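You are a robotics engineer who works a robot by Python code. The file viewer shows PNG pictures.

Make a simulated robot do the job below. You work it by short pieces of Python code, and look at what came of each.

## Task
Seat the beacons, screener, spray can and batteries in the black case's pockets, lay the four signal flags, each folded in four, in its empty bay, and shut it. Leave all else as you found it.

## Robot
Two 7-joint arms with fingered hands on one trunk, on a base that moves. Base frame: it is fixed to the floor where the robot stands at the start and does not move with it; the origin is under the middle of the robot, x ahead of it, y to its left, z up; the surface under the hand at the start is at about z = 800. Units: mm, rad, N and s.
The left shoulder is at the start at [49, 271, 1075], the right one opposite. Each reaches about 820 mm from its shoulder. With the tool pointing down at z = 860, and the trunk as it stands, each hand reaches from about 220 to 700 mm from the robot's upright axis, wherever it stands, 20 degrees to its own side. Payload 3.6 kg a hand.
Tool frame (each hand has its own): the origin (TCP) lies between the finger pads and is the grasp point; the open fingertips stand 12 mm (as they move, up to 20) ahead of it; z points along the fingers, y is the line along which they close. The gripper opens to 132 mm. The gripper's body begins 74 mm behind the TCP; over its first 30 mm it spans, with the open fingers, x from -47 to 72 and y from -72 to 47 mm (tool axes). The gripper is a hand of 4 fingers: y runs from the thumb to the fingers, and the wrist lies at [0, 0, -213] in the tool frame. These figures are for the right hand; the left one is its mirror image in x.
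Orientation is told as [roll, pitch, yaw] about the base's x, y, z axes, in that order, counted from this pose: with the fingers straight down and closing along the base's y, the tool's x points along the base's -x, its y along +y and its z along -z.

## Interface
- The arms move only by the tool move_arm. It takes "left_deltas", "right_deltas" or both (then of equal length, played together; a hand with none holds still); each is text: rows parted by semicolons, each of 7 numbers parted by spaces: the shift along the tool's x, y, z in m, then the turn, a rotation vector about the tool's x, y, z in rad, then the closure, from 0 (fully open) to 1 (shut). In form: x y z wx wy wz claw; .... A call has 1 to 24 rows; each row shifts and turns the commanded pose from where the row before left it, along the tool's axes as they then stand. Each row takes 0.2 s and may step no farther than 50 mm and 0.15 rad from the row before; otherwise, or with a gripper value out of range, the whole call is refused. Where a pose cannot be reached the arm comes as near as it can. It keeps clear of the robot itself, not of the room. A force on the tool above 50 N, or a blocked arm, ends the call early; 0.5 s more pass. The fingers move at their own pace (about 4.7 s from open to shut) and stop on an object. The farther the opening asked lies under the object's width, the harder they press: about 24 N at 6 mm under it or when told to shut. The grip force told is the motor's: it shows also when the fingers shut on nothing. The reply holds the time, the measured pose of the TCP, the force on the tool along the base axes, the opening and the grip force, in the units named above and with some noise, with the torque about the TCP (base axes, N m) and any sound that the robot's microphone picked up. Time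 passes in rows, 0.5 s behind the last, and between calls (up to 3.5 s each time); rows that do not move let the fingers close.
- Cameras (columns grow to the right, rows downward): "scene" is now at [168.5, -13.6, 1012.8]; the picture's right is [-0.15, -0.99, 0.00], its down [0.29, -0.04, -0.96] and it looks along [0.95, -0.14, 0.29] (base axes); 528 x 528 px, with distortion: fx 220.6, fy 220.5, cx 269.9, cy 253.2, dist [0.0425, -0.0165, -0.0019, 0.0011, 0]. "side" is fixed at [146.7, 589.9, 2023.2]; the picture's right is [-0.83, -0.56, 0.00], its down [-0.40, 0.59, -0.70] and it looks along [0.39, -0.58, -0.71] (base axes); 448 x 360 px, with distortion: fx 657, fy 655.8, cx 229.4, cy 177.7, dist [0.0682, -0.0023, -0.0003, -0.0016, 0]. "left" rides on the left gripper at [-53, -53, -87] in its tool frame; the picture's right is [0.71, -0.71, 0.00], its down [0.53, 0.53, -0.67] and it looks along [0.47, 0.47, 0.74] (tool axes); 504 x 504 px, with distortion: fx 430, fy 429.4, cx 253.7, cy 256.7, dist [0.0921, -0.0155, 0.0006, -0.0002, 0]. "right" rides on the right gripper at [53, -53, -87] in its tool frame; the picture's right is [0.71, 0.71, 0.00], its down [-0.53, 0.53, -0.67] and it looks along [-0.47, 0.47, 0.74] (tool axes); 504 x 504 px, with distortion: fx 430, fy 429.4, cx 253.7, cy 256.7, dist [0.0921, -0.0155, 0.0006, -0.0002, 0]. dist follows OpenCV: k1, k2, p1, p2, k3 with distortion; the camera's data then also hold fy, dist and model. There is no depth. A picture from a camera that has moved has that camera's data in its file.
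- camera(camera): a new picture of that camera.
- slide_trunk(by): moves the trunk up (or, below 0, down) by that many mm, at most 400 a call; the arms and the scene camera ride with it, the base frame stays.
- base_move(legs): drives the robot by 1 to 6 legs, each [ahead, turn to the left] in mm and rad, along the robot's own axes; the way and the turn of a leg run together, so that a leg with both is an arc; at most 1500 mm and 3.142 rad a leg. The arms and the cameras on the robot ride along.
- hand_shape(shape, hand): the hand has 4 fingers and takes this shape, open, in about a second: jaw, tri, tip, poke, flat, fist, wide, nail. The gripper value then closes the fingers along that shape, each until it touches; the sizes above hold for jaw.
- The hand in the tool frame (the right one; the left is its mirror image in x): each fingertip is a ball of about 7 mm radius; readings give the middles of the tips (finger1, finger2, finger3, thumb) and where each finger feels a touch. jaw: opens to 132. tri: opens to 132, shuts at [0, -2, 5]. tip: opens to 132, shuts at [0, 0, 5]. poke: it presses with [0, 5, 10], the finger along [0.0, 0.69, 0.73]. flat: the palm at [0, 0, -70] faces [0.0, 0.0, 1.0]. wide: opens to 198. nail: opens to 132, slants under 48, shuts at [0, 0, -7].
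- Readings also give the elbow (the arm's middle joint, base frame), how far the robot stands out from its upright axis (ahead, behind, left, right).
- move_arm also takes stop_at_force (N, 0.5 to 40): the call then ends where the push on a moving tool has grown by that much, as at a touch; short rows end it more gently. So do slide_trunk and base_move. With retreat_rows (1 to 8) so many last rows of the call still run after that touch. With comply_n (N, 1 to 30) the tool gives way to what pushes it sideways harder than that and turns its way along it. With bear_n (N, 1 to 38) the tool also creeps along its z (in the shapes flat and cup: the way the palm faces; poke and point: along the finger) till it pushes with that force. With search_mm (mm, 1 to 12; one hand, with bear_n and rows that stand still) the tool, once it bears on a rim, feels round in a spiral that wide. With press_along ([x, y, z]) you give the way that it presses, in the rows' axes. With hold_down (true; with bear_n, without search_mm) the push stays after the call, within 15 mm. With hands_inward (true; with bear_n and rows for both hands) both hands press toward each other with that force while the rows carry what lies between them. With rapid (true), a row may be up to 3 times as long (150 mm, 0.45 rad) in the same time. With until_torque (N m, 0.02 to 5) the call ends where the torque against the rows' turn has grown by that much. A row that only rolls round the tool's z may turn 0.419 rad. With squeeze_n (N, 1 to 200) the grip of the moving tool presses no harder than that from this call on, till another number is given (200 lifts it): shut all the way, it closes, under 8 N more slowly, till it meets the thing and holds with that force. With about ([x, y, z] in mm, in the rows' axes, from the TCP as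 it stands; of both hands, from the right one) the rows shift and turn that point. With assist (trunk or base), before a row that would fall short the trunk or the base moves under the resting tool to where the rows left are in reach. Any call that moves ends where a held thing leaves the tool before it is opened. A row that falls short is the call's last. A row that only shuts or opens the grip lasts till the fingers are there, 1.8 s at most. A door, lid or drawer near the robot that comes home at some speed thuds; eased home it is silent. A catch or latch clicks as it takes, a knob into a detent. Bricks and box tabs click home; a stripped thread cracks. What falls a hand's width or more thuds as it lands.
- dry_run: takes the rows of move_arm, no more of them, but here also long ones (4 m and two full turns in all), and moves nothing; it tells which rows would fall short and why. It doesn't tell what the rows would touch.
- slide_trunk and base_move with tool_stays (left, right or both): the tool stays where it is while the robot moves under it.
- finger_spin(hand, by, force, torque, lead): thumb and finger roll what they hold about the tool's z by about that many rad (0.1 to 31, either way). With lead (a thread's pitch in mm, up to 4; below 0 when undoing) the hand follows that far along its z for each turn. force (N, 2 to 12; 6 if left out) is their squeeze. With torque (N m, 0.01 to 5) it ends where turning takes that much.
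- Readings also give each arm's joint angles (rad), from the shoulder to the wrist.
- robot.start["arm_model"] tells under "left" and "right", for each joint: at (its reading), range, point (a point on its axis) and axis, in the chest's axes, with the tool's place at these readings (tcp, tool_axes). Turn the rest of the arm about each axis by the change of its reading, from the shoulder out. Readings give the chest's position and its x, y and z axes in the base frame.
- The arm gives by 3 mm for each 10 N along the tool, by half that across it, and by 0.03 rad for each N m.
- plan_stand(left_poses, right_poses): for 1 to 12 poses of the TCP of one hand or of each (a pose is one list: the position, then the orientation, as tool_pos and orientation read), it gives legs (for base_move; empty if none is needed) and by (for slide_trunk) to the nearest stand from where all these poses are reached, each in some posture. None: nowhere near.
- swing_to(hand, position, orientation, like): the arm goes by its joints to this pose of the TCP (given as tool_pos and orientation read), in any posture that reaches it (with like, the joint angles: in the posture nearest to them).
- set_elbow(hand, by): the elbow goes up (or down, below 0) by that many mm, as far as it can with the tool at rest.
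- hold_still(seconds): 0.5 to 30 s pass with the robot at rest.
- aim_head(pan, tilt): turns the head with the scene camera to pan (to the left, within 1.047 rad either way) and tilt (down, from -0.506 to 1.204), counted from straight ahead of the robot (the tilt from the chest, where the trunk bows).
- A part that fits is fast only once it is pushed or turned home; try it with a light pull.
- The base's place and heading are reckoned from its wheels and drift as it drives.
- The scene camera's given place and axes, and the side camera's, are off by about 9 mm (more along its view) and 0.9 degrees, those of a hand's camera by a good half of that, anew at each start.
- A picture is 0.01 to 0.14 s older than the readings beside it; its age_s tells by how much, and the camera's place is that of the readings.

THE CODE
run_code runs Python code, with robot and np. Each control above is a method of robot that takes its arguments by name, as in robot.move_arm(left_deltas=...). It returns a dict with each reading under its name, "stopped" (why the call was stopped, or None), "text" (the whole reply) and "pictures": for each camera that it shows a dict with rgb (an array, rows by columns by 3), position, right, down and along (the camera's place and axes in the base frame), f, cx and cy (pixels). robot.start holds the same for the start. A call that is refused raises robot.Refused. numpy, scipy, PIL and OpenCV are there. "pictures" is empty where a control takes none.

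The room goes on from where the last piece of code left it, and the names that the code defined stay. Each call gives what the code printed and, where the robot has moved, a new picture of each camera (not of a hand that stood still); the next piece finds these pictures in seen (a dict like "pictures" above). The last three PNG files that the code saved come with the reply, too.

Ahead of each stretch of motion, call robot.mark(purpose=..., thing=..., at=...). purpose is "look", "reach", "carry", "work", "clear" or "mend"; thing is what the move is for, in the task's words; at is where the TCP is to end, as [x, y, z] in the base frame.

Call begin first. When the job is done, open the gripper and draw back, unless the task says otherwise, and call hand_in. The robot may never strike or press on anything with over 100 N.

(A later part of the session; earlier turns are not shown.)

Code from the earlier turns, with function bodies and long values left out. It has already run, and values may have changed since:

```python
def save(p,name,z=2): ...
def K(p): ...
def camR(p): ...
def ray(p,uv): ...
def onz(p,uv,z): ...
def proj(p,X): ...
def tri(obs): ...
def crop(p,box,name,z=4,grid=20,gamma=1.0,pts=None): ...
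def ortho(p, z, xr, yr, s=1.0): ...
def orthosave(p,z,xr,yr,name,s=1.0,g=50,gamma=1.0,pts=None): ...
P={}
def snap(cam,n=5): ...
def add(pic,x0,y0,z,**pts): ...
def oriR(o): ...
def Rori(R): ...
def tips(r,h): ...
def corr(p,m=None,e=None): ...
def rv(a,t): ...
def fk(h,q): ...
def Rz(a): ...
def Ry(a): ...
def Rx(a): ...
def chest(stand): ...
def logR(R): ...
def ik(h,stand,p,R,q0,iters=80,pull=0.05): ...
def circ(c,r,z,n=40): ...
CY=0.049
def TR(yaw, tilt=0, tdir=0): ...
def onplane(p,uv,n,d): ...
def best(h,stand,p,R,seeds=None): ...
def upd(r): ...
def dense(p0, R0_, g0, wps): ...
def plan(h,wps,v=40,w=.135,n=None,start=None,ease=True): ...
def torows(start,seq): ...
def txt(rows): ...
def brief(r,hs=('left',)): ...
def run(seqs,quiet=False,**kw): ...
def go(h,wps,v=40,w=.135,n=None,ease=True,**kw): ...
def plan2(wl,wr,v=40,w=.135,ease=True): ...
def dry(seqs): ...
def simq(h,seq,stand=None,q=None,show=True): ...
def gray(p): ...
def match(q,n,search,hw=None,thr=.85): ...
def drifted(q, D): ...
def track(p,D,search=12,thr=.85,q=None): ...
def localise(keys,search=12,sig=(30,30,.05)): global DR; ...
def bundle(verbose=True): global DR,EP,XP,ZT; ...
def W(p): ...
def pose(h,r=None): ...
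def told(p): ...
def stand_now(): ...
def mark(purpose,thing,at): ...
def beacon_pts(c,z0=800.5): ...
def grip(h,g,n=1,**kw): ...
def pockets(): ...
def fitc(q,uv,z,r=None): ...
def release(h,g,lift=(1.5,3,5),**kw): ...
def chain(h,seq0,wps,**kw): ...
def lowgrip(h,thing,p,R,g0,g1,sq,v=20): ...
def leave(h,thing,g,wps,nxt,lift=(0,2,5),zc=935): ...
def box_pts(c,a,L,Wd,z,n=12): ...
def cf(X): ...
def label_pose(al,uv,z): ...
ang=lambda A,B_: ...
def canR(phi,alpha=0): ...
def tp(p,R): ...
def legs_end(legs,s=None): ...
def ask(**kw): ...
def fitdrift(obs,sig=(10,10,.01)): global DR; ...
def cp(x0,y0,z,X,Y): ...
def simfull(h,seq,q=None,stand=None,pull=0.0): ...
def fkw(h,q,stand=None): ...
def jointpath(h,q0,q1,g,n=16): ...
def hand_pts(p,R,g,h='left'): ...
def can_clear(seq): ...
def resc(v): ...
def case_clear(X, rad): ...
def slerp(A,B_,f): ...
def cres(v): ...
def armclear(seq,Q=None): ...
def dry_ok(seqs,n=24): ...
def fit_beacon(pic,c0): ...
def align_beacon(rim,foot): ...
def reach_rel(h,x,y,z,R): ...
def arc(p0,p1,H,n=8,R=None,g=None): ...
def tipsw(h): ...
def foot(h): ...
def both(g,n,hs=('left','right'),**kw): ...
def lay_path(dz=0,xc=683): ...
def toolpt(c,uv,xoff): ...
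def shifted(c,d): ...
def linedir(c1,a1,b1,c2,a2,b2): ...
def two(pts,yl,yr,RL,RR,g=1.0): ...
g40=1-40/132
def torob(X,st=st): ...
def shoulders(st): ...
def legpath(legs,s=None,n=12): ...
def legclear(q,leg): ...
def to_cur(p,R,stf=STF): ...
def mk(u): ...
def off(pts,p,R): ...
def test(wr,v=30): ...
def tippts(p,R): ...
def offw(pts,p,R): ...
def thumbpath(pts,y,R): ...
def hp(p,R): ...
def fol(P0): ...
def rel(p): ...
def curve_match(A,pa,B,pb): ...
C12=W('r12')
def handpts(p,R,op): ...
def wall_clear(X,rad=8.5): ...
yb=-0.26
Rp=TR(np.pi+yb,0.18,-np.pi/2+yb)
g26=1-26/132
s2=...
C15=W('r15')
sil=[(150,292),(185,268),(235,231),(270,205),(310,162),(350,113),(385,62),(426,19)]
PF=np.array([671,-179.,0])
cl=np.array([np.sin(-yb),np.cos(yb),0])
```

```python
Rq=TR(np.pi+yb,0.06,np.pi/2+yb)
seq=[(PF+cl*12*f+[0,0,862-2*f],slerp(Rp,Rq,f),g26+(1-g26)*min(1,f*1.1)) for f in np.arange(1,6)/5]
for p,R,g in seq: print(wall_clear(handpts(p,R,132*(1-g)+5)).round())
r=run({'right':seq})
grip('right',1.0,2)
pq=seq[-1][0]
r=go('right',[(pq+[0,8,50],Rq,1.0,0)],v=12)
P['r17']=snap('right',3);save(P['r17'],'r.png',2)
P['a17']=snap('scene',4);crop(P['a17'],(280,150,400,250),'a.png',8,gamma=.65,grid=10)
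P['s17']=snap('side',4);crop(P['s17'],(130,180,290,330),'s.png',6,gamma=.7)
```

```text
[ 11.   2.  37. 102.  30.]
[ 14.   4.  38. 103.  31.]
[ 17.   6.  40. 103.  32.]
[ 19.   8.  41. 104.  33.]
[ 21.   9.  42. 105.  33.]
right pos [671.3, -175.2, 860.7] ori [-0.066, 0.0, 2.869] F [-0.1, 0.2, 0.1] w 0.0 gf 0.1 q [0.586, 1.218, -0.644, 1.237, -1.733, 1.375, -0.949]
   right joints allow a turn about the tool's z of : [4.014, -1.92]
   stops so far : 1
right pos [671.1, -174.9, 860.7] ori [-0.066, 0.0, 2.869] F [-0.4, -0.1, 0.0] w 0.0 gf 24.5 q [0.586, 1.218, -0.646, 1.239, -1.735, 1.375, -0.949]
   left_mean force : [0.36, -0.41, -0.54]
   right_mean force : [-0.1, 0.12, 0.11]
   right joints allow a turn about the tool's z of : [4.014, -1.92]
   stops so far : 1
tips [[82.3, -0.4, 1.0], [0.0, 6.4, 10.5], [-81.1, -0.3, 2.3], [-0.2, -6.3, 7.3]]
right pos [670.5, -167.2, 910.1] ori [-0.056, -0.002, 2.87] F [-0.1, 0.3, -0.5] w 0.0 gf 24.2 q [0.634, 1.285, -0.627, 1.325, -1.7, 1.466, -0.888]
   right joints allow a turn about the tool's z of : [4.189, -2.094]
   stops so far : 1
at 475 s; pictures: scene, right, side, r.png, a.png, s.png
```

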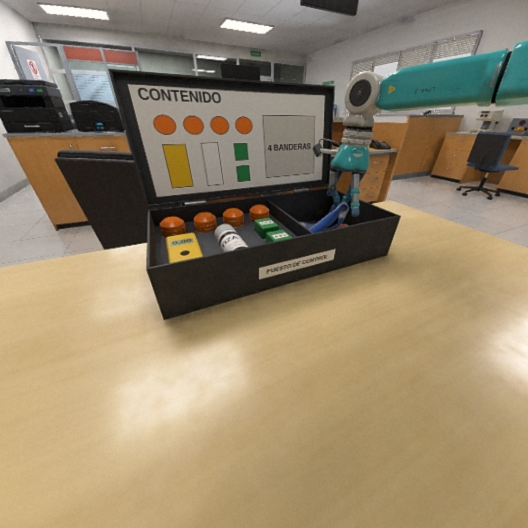

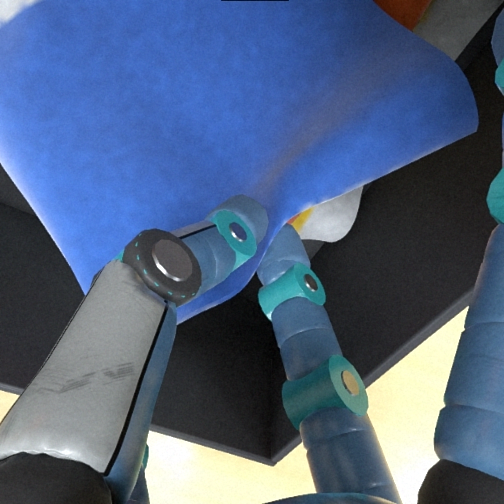

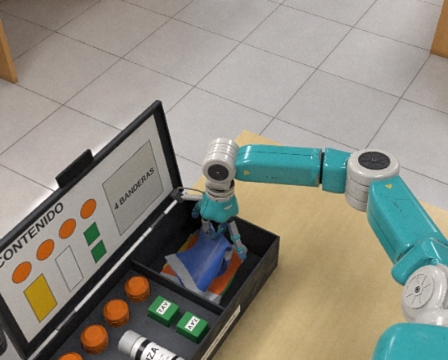

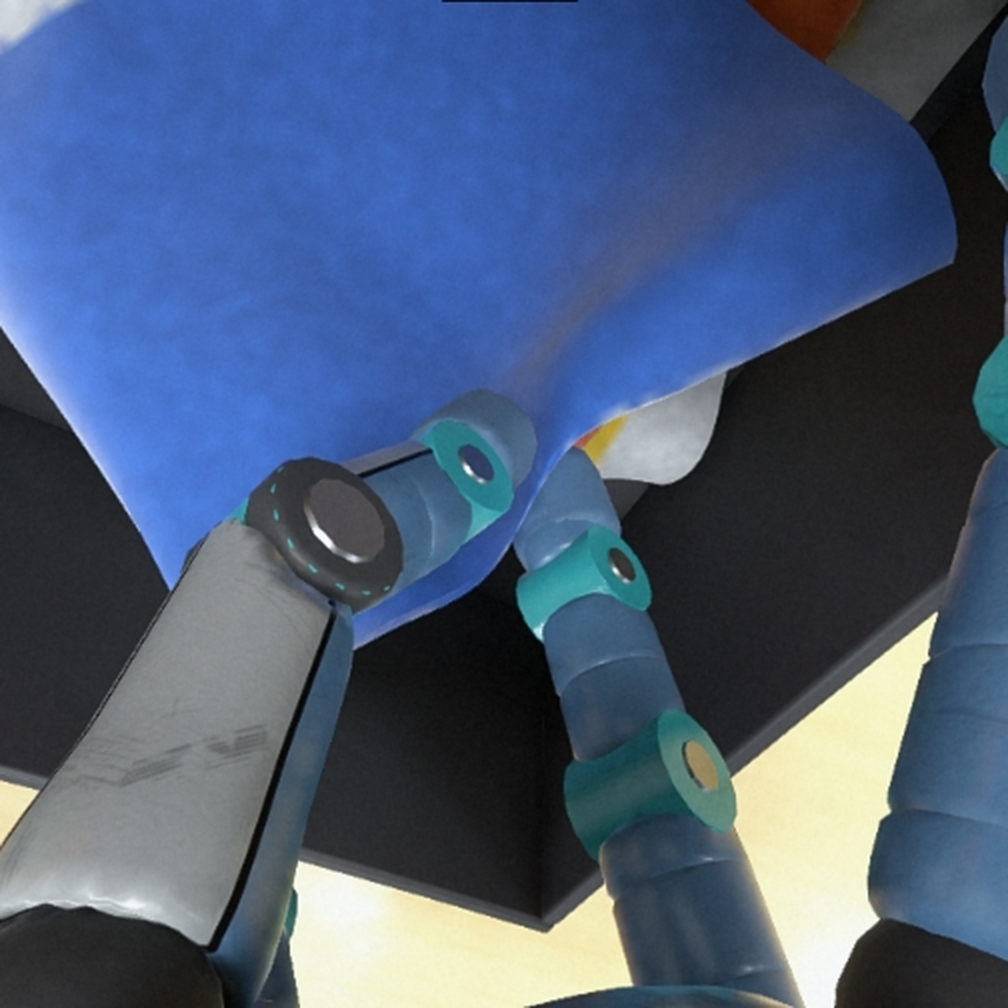

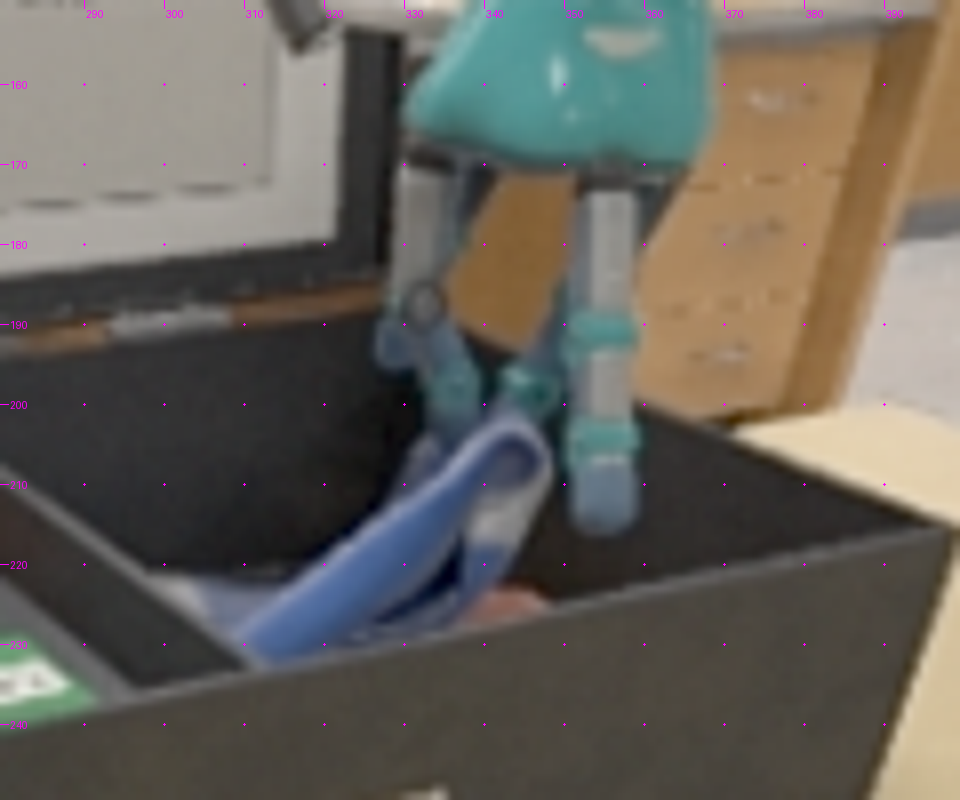

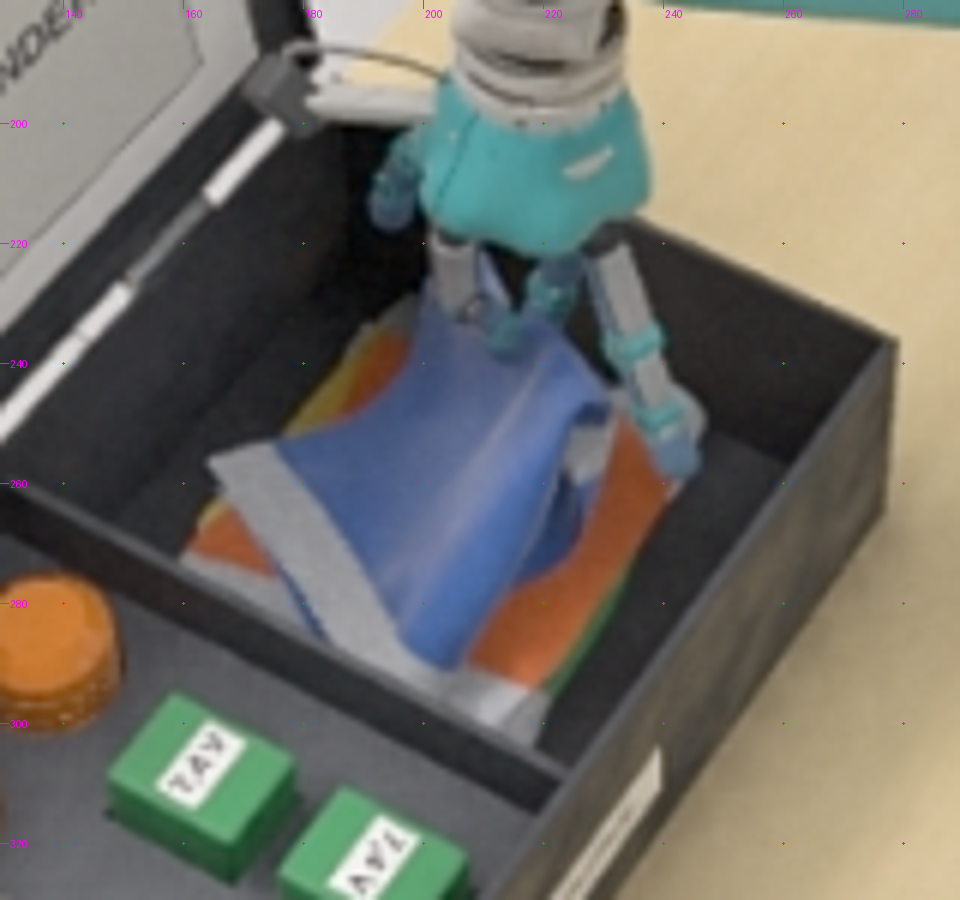

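```python
Rh=TR(np.pi+CY,0.0,0)
s2=plan('right',[(np.array([678,-140,970.]),slerp(Rq,Rh,.5),1,30),(np.array([680,-150,1050.]),Rh,1,0)],v=20)
ok=dry_ok({'right':s2});print(len(s2),ok,[wall_clear(handpts(p,R,0))[-1].round() for p,R,g in s2])
if 'every row' in ok:
    mark('mend','blue signal flag',[680,-150,1050])
    r=run({'right':s2})
    P['r18']=snap('right',3)
    P['a18']=snap('scene',8);crop(P['a18'],(290,110,400,240),'a.png',8,gamma=.65,grid=10)
    P['s18']=snap('side',8);crop(P['s18'],(150,150,290,310),'s.png',6,gamma=.7)
```

```text
9 every row is in reach [np.float64(44.0), np.float64(45.0), np.float64(46.0), np.float64(47.0), np.float64(50.0), np.float64(52.0), np.float64(55.0), np.float64(57.0), np.float64(58.0)]
right pos [677.2, -157.0, 1049.9] ori [-0.004, -0.004, -3.112] F [-0.1, 0.2, -0.3] w 0.0 gf 24.4 q [0.894, 1.351, -0.59, 1.34, -1.667, 1.791, -1.136]
   right joints allow a turn about the tool's z of : [4.189, -1.745]
   stops so far : 1
at 479 s; pictures: scene, right, side, a.png, s.png
```

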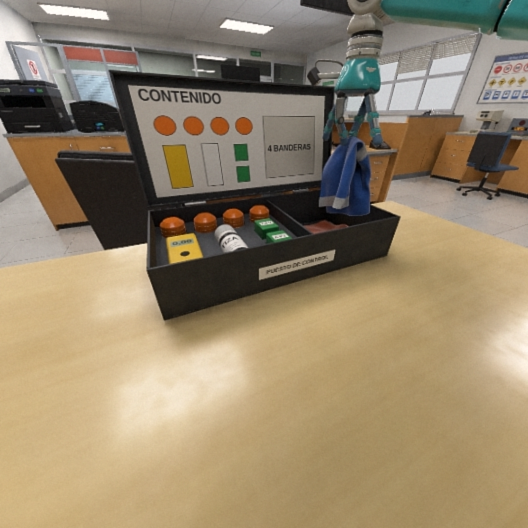

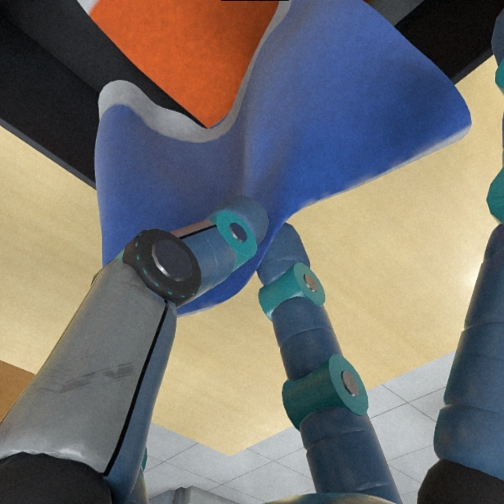

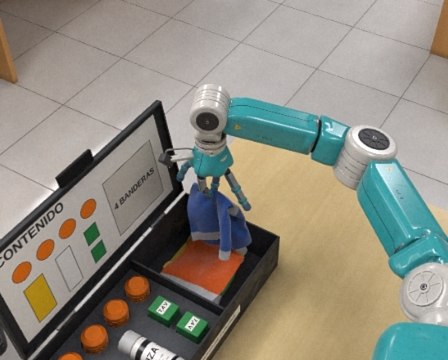

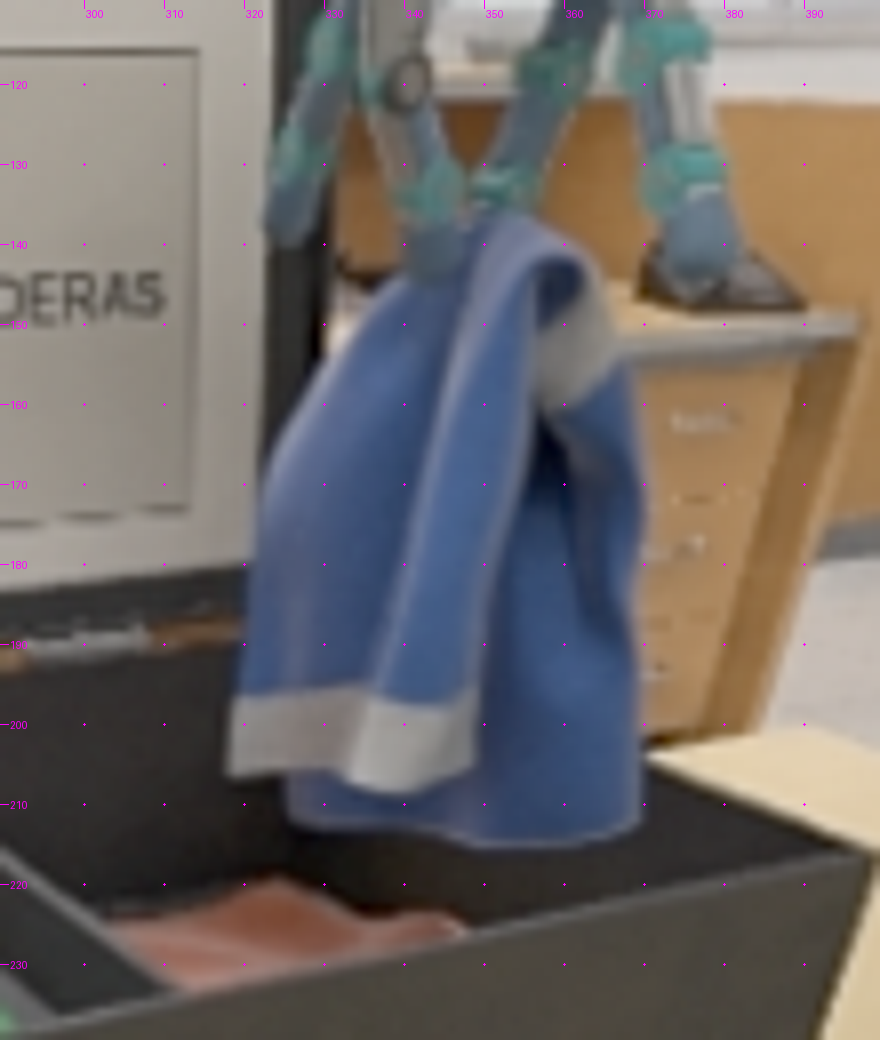

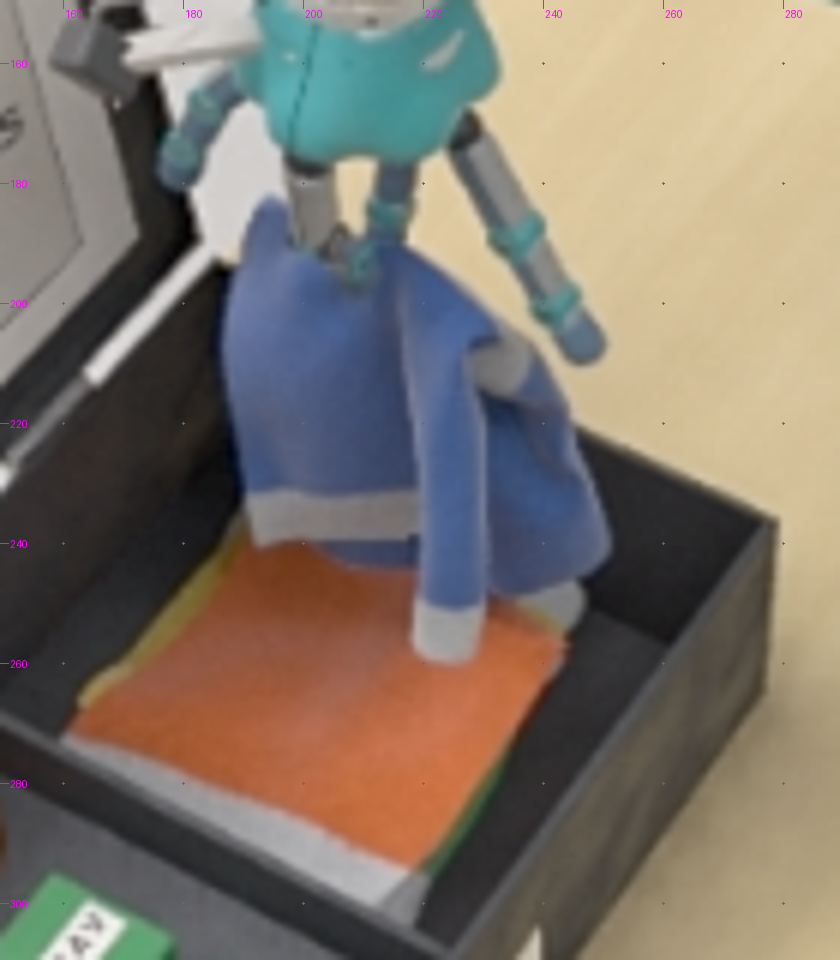

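```python
A=W('a18');B=W('s18');C=W('r18')
print('back near',tri([(A,(369.5,212)),(B,(251,241))]))
print('front near',tri([(A,(340,208.5)),(B,(224,259.5))]),tri([(C,(115,82)),(B,(224,259.5))]))
print('front far',tri([(A,(317.5,206)),(B,(192,240.5))]))
print('back far',tri([(A,(326,212)),(B,(203,241))]))
print('V',onz(C,(212,127),915).round())
Rw=TR(np.pi+CY,0.2,-np.pi/2);Rw2=TR(np.pi+CY,0.14,-np.pi/2)
out=[(np.array([682,-195,1070.]),Rh,1,25),(np.array([688,-305,1066.]),slerp(Rh,Rw,.5),1,35),(np.array([689,-312,975.]),Rw,1,0)]
s2=plan('right',out,v=28)
sw=[(np.array([688,-270,950.]),Rw,1,20),(np.array([686,-222,936.]),Rw,1,20),(np.array([683,-165,912.]),Rw,1,20),(np.array([680,-105,890.]),Rw2,1,15),(np.array([679,-76,884.]),Rw2,1,0)]
s3=chain('right',s2,sw,v=15)
print(len(s2),len(s3),dry_ok({'right':s3}))
for p,R,g in s3: print(p.round(),wall_clear(handpts(p,R,4)+R[:,2]*4).round())
Q,E,PT=simfull('right',s3);print(Q[::4].round(2),np.max(E));print(PT[::6,3].round())
```

```text
back near (array([ 603.688, -187.104,  906.483]), [np.float64(0.08621391805722062), np.float64(0.08621391805714704)])
front near (array([ 616.403, -107.575,  920.253]), [np.float64(3.5513654103745274), np.float64(3.551365410374552)]) (array([ 622.575, -105.319,  912.763]), [np.float64(3.607133289756504), np.float64(3.6071332897563395)])
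front far (array([ 719.03 , -124.825,  890.488]), [np.float64(1.7627073558364157), np.float64(1.762707355836235)])
back far (array([ 705.747, -146.136,  875.67 ]), [np.float64(2.449318855826747), np.float64(2.4493188558267067)])
V [ 646. -152.  915.]
10 29 every row is in reach
[ 681. -164. 1056.] [143. 141. 144. 198.  57.]
[ 682. -189. 1066.] [152. 144. 153. 222.  59.]
[ 683. -217. 1069.] [155. 146. 157. 242.  59.]
[ 685. -244. 1068.] [155. 145. 156. 262.  61.]
[ 686. -272. 1067.] [159. 147. 160. 283.  72.]
[ 688. -297. 1058.] [160. 146. 160. 294.  87.]
[ 688. -307. 1033.] [144. 129. 144. 287.  88.]
[ 689. -310. 1005.] [124. 104. 124. 273.  83.]
[ 689. -311.  985.] [111.  88. 111. 264.  78.]
[ 689. -312.  975.] [105.  81. 106. 259.  76.]
[ 689. -305.  971.] [ 98.  73.  98. 252.  75.]
[ 689. -293.  964.] [ 85.  60.  85. 237.  73.]
[ 688. -280.  956.] [ 72.  47.  72. 223.  62.]
[ 688. -267.  950.] [ 60.  36.  60. 209.  52.]
[ 687. -254.  945.] [ 50.  26.  50. 195.  43.]
[ 687. -240.  941.] [ 42.  17.  42. 181.  36.]
[ 686. -226.  937.] [ 37.  12.  38. 166.  33.]
[ 686. -213.  932.] [ 34.  10.  35. 152.  32.]
[ 685. -200.  927.] [ 31.  10.  33. 138.  32.]
[ 684. -186.  921.] [ 29.  16.  31. 123.  31.]
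[ 683. -173.  915.] [ 28.  23.  29. 109.  30.]
[ 683. -160.  910.] [27. 33. 29. 95. 29.]
[ 682. -146.  905.] [27. 45. 29. 81. 28.]
[ 681. -133.  900.] [27. 56. 29. 67. 27.]
[ 681. -119.  895.] [27. 68. 29. 53. 26.]
[ 680. -105.  891.] [27. 79. 29. 39. 25.]
[680. -91. 887.] [27. 92. 29. 26. 25.]
[679. -81. 885.] [ 27. 102.  29.  16.  24.]
[679. -76. 884.] [ 27. 107.  29.  12.  24.]
[[ 0.89  1.35 -0.59  1.34 -1.67  1.79 -1.14]
 [ 0.88  1.46 -0.58  1.17 -1.68  1.79 -1.39]
 [ 0.78  1.44 -0.64  1.06 -1.79  1.63 -1.52]
 [ 0.72  1.4  -0.67  1.12 -1.83  1.56 -1.43]
 [ 0.72  1.34 -0.68  1.24 -1.86  1.57 -1.27]
 [ 0.73  1.27 -0.71  1.33 -1.9   1.59 -1.13]
 [ 0.75  1.18 -0.73  1.37 -1.93  1.59 -1.02]
 [ 0.78  1.09 -0.76  1.39 -1.96  1.6  -0.93]] 0.00024904972253203935
[[ 415. -261. 1209.]
 [ 400. -275. 1215.]
 [ 401. -273. 1182.]
 [ 414. -257. 1160.]
 [ 431. -230. 1133.]]
at 479 s; pictures: scene, side
```

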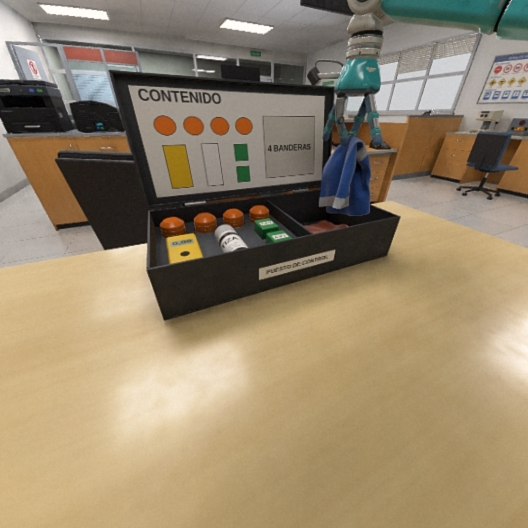

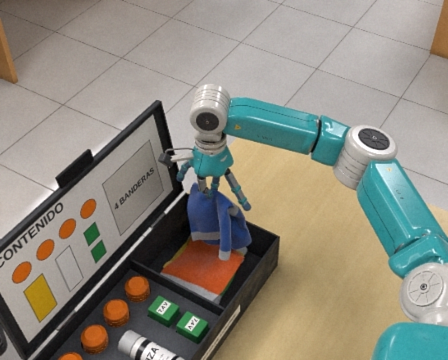

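```python
out=[(np.array([678,-195,1074.]),Rh,1,25),(np.array([668,-305,1072.]),slerp(Rh,Rw,.5),1,35),(np.array([660,-315,992.]),Rw,1,0)]
s2=plan('right',out,v=28)
sw=[(np.array([672,-272,962.]),Rw,1,20),(np.array([684,-222,938.]),Rw,1,15),(np.array([684,-190,924.]),Rw,1,0)]
s3=chain('right',s2,sw,v=14)
ok=dry_ok({'right':s3});print(len(s3),ok,np.min([wall_clear(handpts(p,R,4)+R[:,2]*4) for p,R,g in s3],axis=0).round())
if 'every row' in ok:
    mark('mend','blue signal flag',[684,-190,924])
    r=run({'right':s3})
    P['r19']=snap('right',3)
    P['a19']=snap('scene',8);crop(P['a19'],(310,140,430,260),'a.png',8,gamma=.65,grid=10)
    P['s19']=snap('side',8);crop(P['s19'],(150,150,300,310),'s.png',6,gamma=.7)
```

```text
22 every row is in reach [ 30.  11.  32. 128.  31.]
right pos [680.6, -197.6, 923.7] ori [0.206, -0.005, -3.101] F [-0.5, -0.3, -0.2] w 0.0 gf 24.2 q [0.752, 1.269, -0.745, 1.304, -1.899, 1.581, -1.15]
   right joints allow a turn about the tool's z of : [4.538, -1.745]
   stops so far : 1
at 485 s; pictures: scene, right, side, a.png, s.png
```

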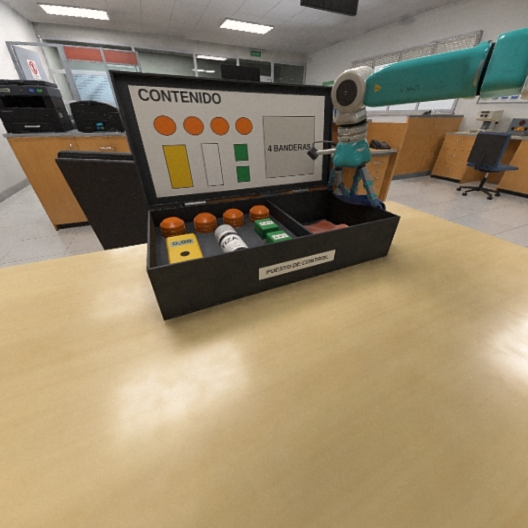

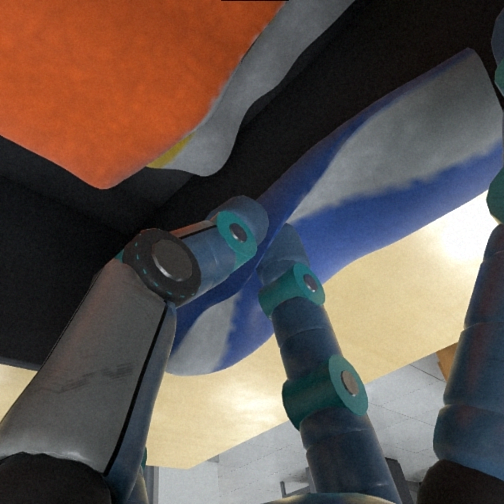

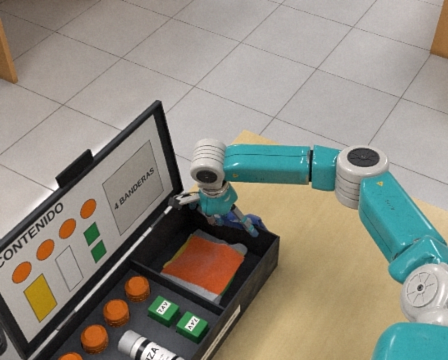

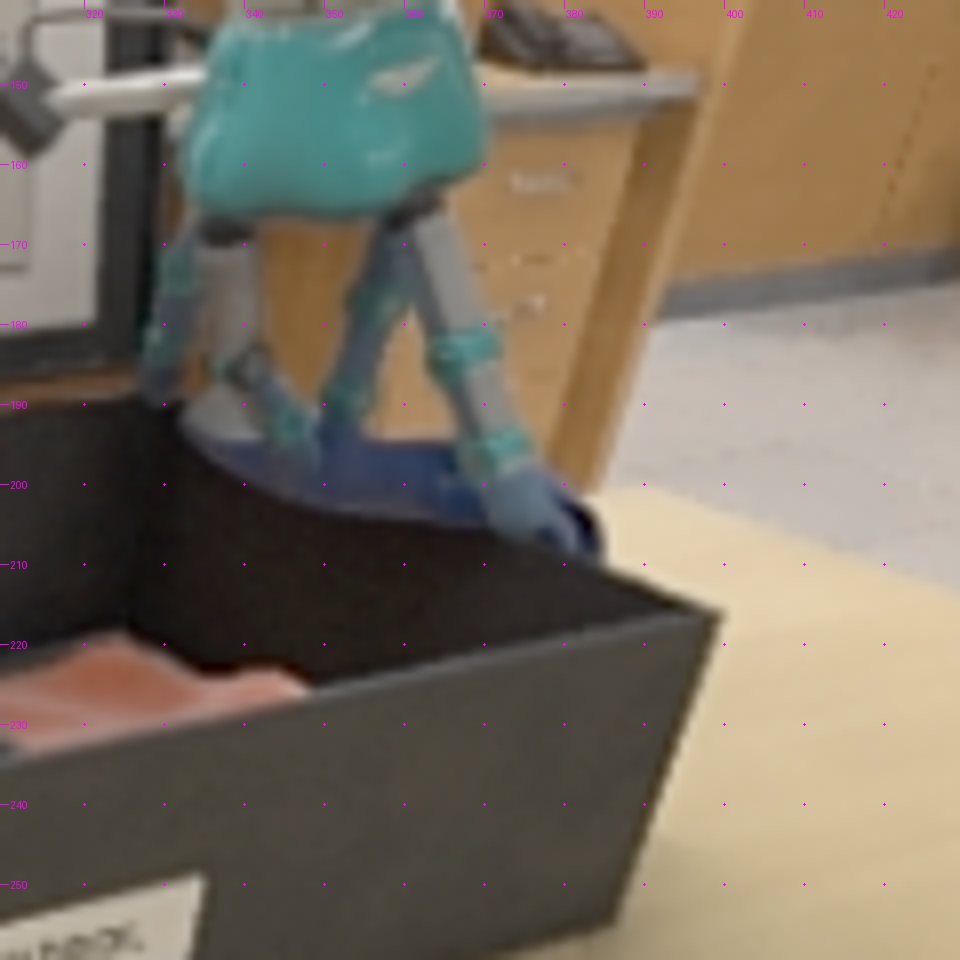

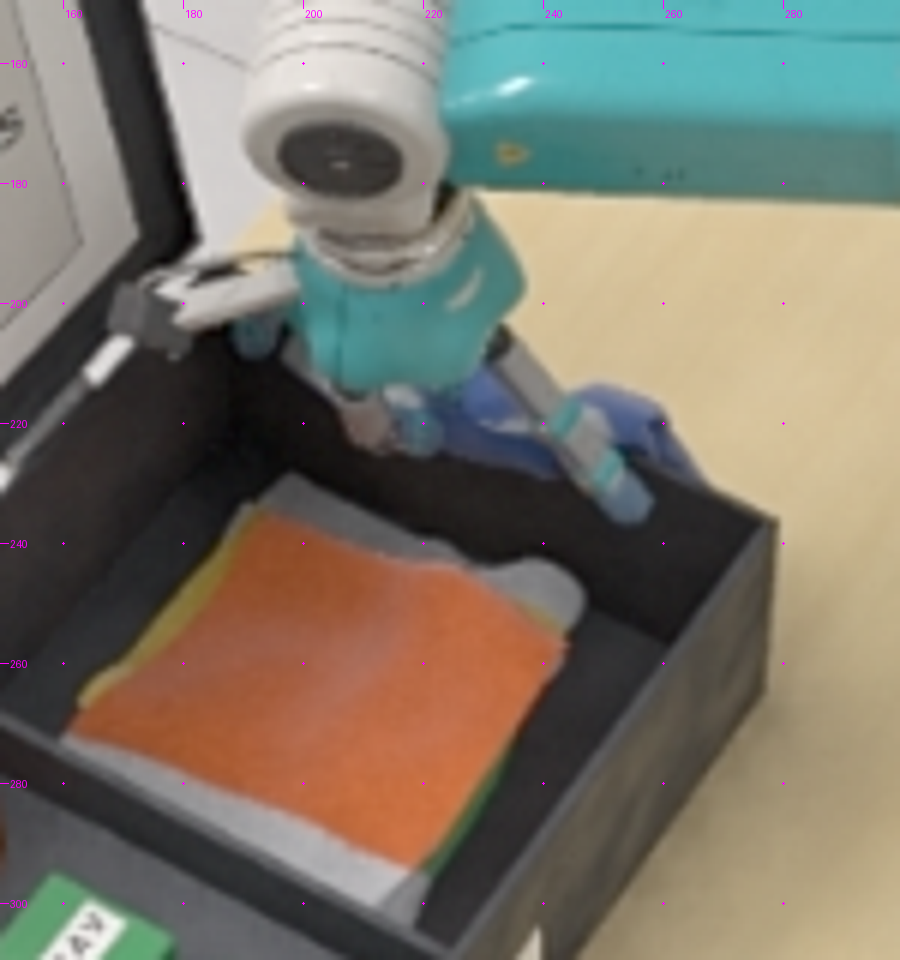

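```python
sw=[(np.array([682,-160,910.]),Rw,1,20),(np.array([680,-118,894.]),Rw2,1,0)]
mark('carry','blue signal flag',[680,-118,894])
r=go('right',sw,v=14)
P['r20']=snap('right',3)
P['a20']=snap('scene',8);crop(P['a20'],(290,140,410,260),'a.png',8,gamma=.65,grid=10)
P['s20']=snap('side',8);crop(P['s20'],(150,160,300,310),'s.png',6,gamma=.7)
```

```text
right pos [677.7, -125.2, 894.1] ori [0.14, -0.005, -3.107] F [-0.4, 0.4, -0.2] w 0.0 gf 23.9 q [0.756, 1.141, -0.738, 1.346, -1.93, 1.583, -1.018]
   right joints allow a turn about the tool's z of : [4.363, -1.92]
   stops so far : 1
at 487 s; pictures: scene, right, side, a.png, s.png
```

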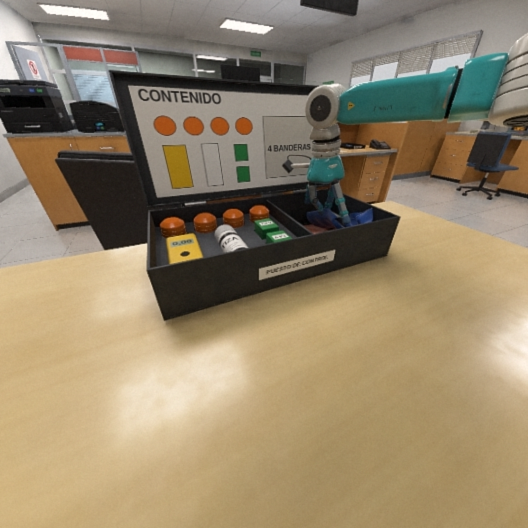

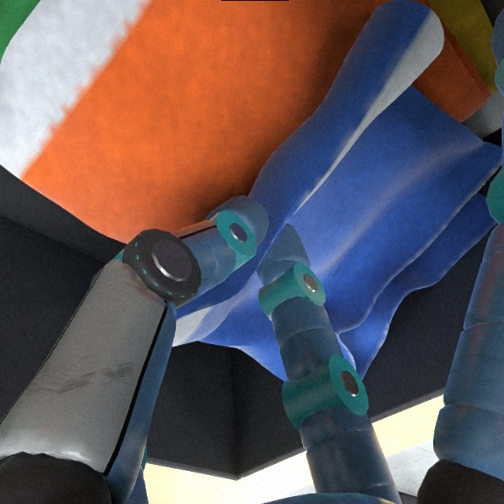

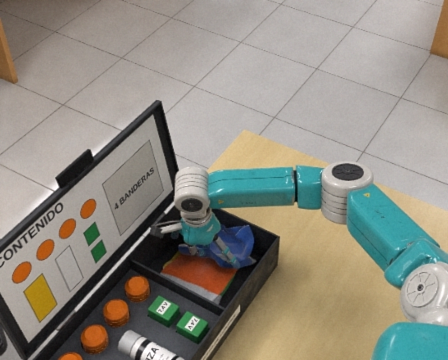

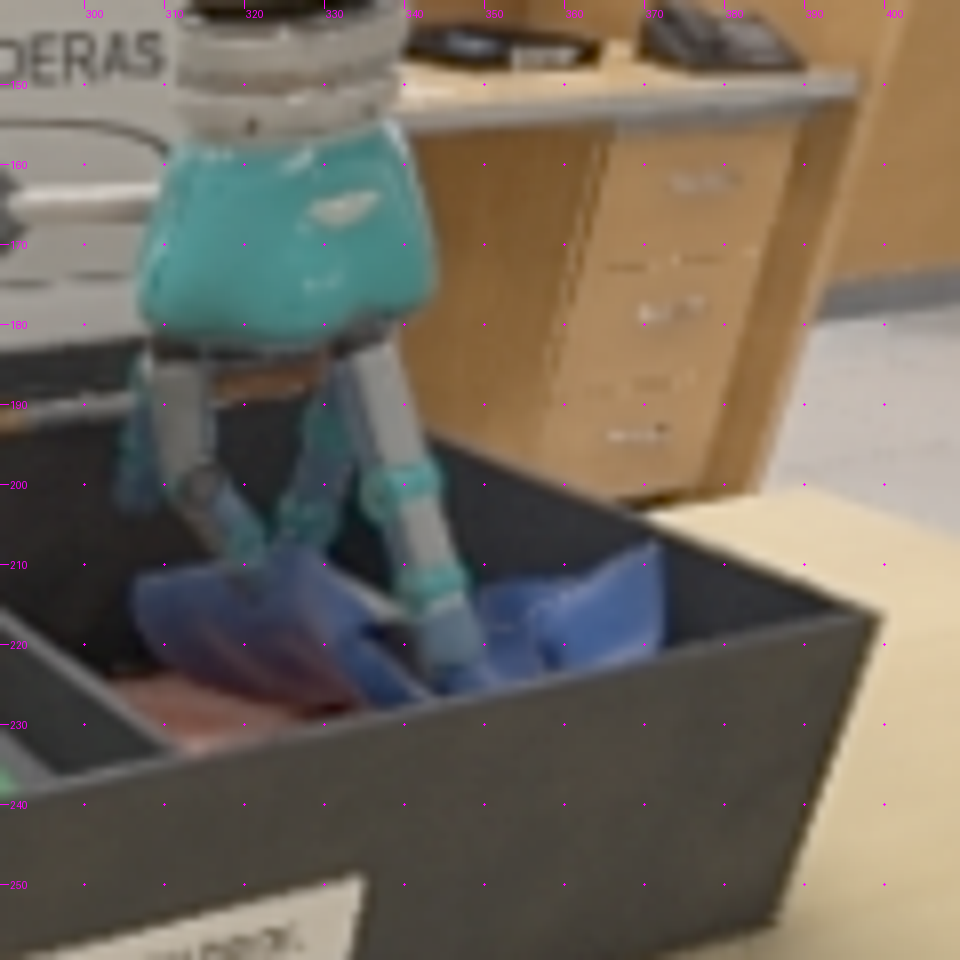

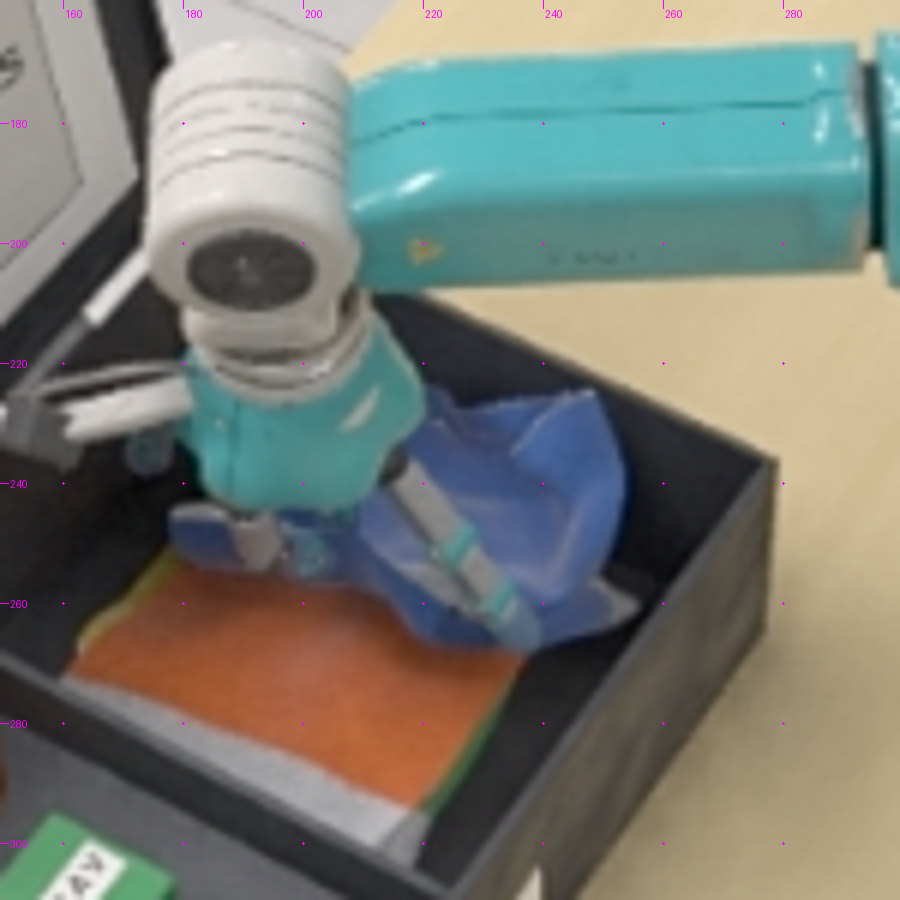

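```python
Rw3=TR(np.pi+CY,0.06,np.pi/2)
s2=plan('right',[(np.array([681,-85,888.]),Rh,1,15),(np.array([682,-60,884.]),Rw3,1,0)],v=10)
print([wall_clear(handpts(p,R,4)+R[:,2]*3)[3].round() for p,R,g in s2],dry_ok({'right':s2}))
mark('carry','blue signal flag',[682,-60,884])
r=run({'right':s2},stop_at_force=3)
P['r21']=snap('right',3)
P['a21']=snap('scene',8);crop(P['a21'],(270,140,390,260),'a.png',8,gamma=.65,grid=10)
P['s21']=snap('side',8);crop(P['s21'],(140,170,290,320),'s.png',6,gamma=.7)
```

```text
[np.float64(49.0), np.float64(42.0), np.float64(36.0), np.float64(31.0), np.float64(25.0), np.float64(21.0), np.float64(18.0), np.float64(16.0)] every row is in reach
right pos [680.2, -67.6, 884.5] ori [-0.063, -0.002, -3.107] F [-0.4, 0.3, -0.1] w 0.0 gf 24.5 q [0.74, 1.073, -0.682, 1.325, -1.827, 1.508, -1.018]
   right joints allow a turn about the tool's z of : [4.363, -1.92]
   stops so far : 1
at 490 s; pictures: scene, right, side, a.png, s.png
```

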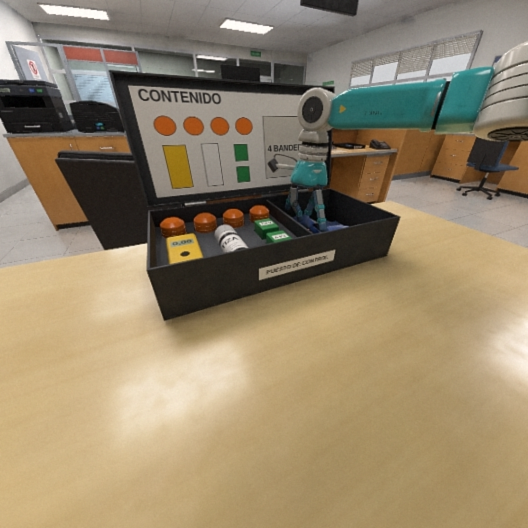

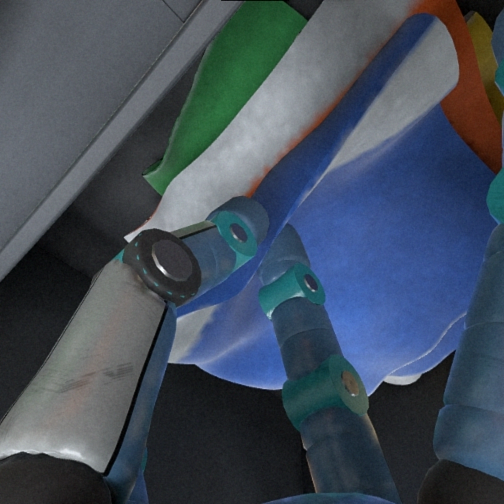

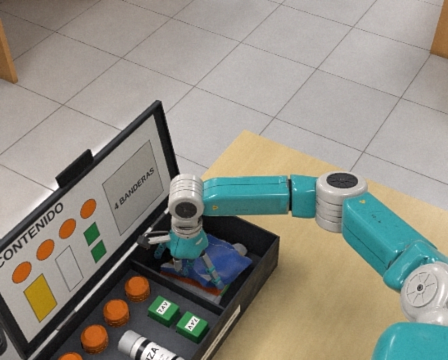

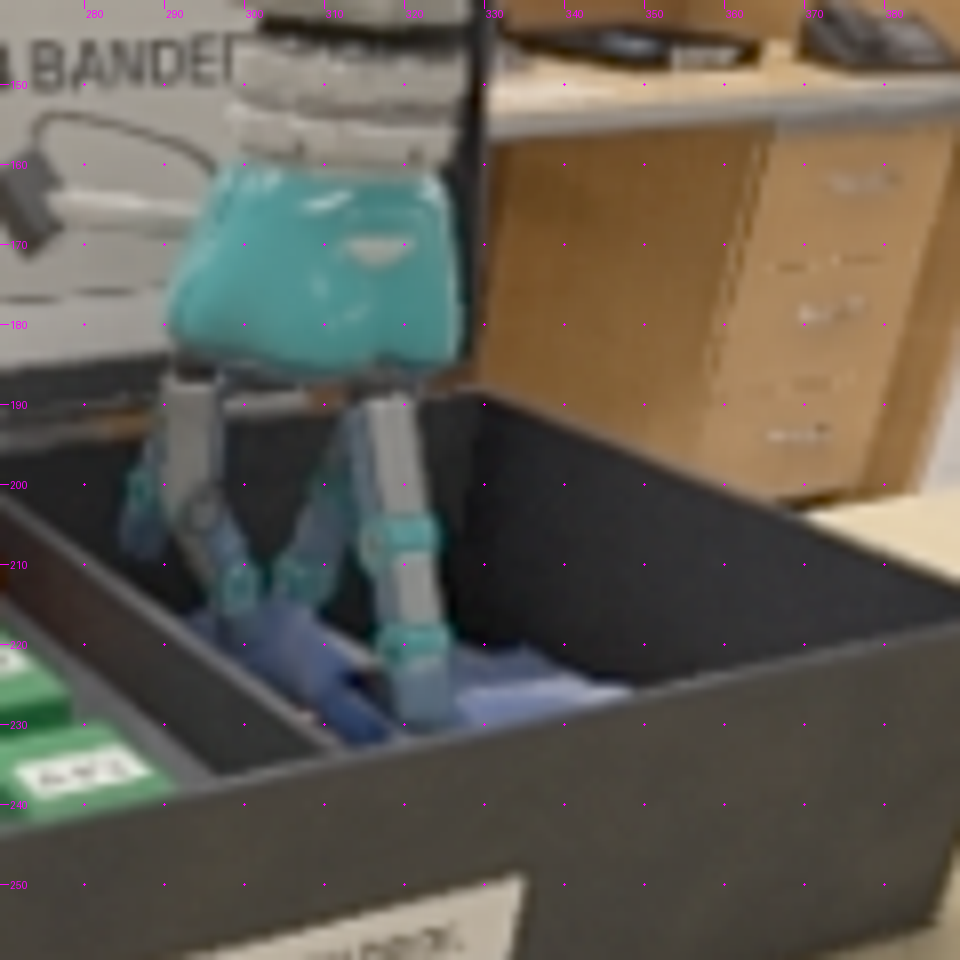

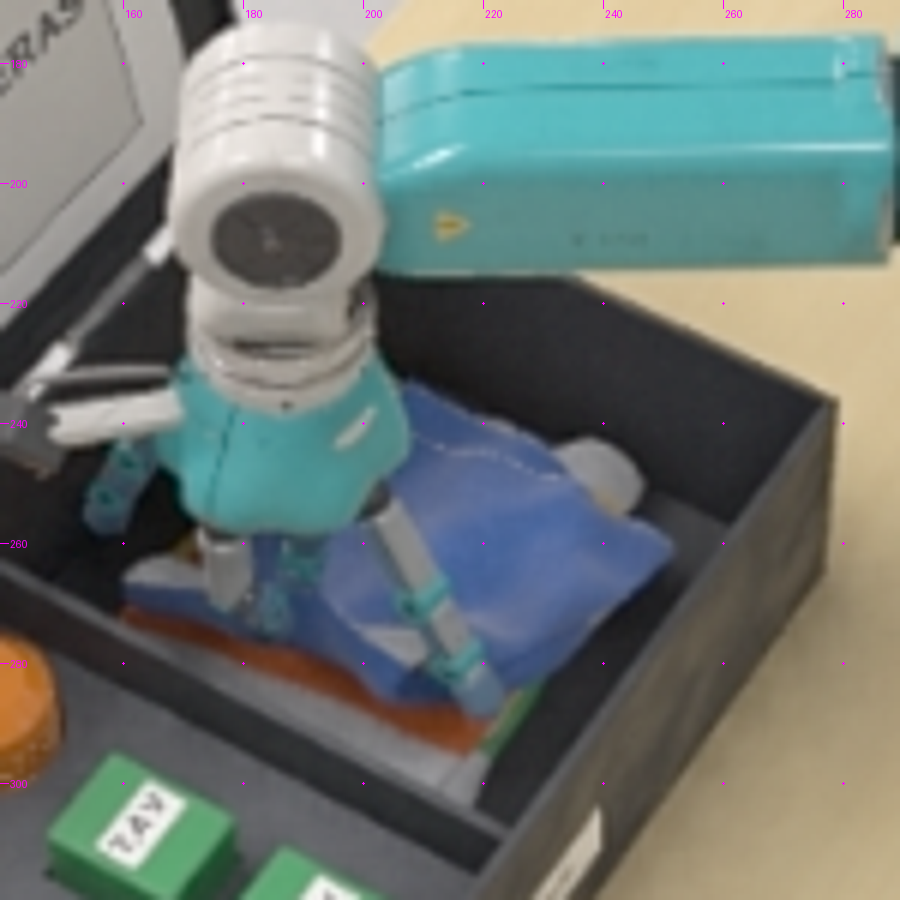

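```python
Rw4=TR(np.pi+CY,0.12,np.pi/2)
pe=np.array([682,-58,871.])
seq=plan('right',[(pe,Rw4,1,0)],v=6)
seq+=[(pe+[0,-1*k,1.0*k],Rw4,1-(1-g26)*k/4) for k in range(1,5)]+[(pe+[0,-4,6],Rw4,g26)]
seq=chain('right',seq,[(pe+[0,-2,40],Rw4,g26,12),(np.array([672,-60,985.]),Rw4,g40,0)],v=22)
print([wall_clear(handpts(p,R,132*(1-g)+3)+R[:,2]*2)[3].round() for p,R,g in seq],dry_ok({'right':seq}))
mark('clear','blue signal flag',[672,-60,985])
r=run({'right':seq})
P['r22']=snap('right',3)
P['a22']=snap('scene',8);crop(P['a22'],(270,160,390,260),'a.png',8,gamma=.65,grid=10)
P['s22']=snap('side',8);crop(P['s22'],(140,170,290,320),'s.png',6,gamma=.7);save(P['r22'],'r.png',2)
```

```text
[np.float64(16.0), np.float64(12.0), np.float64(9.0), np.float64(10.0), np.float64(10.0), np.float64(8.0), np.float64(6.0), np.float64(6.0), np.float64(5.0), np.float64(14.0), np.float64(27.0), np.float64(42.0), np.float64(59.0), np.float64(73.0), np.float64(79.0)] every row is in reach
right pos [669.4, -66.8, 985.0] ori [-0.117, 0.01, -3.109] F [0.1, -0.1, -0.2] w 39.9 gf 0.1 q [0.806, 1.215, -0.593, 1.471, -1.677, 1.642, -0.949]
   right joints allow a turn about the tool's z of : [4.014, -1.92]
   stops so far : 1
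at 493 s; pictures: scene, right, side, a.png, s.png, r.png
```

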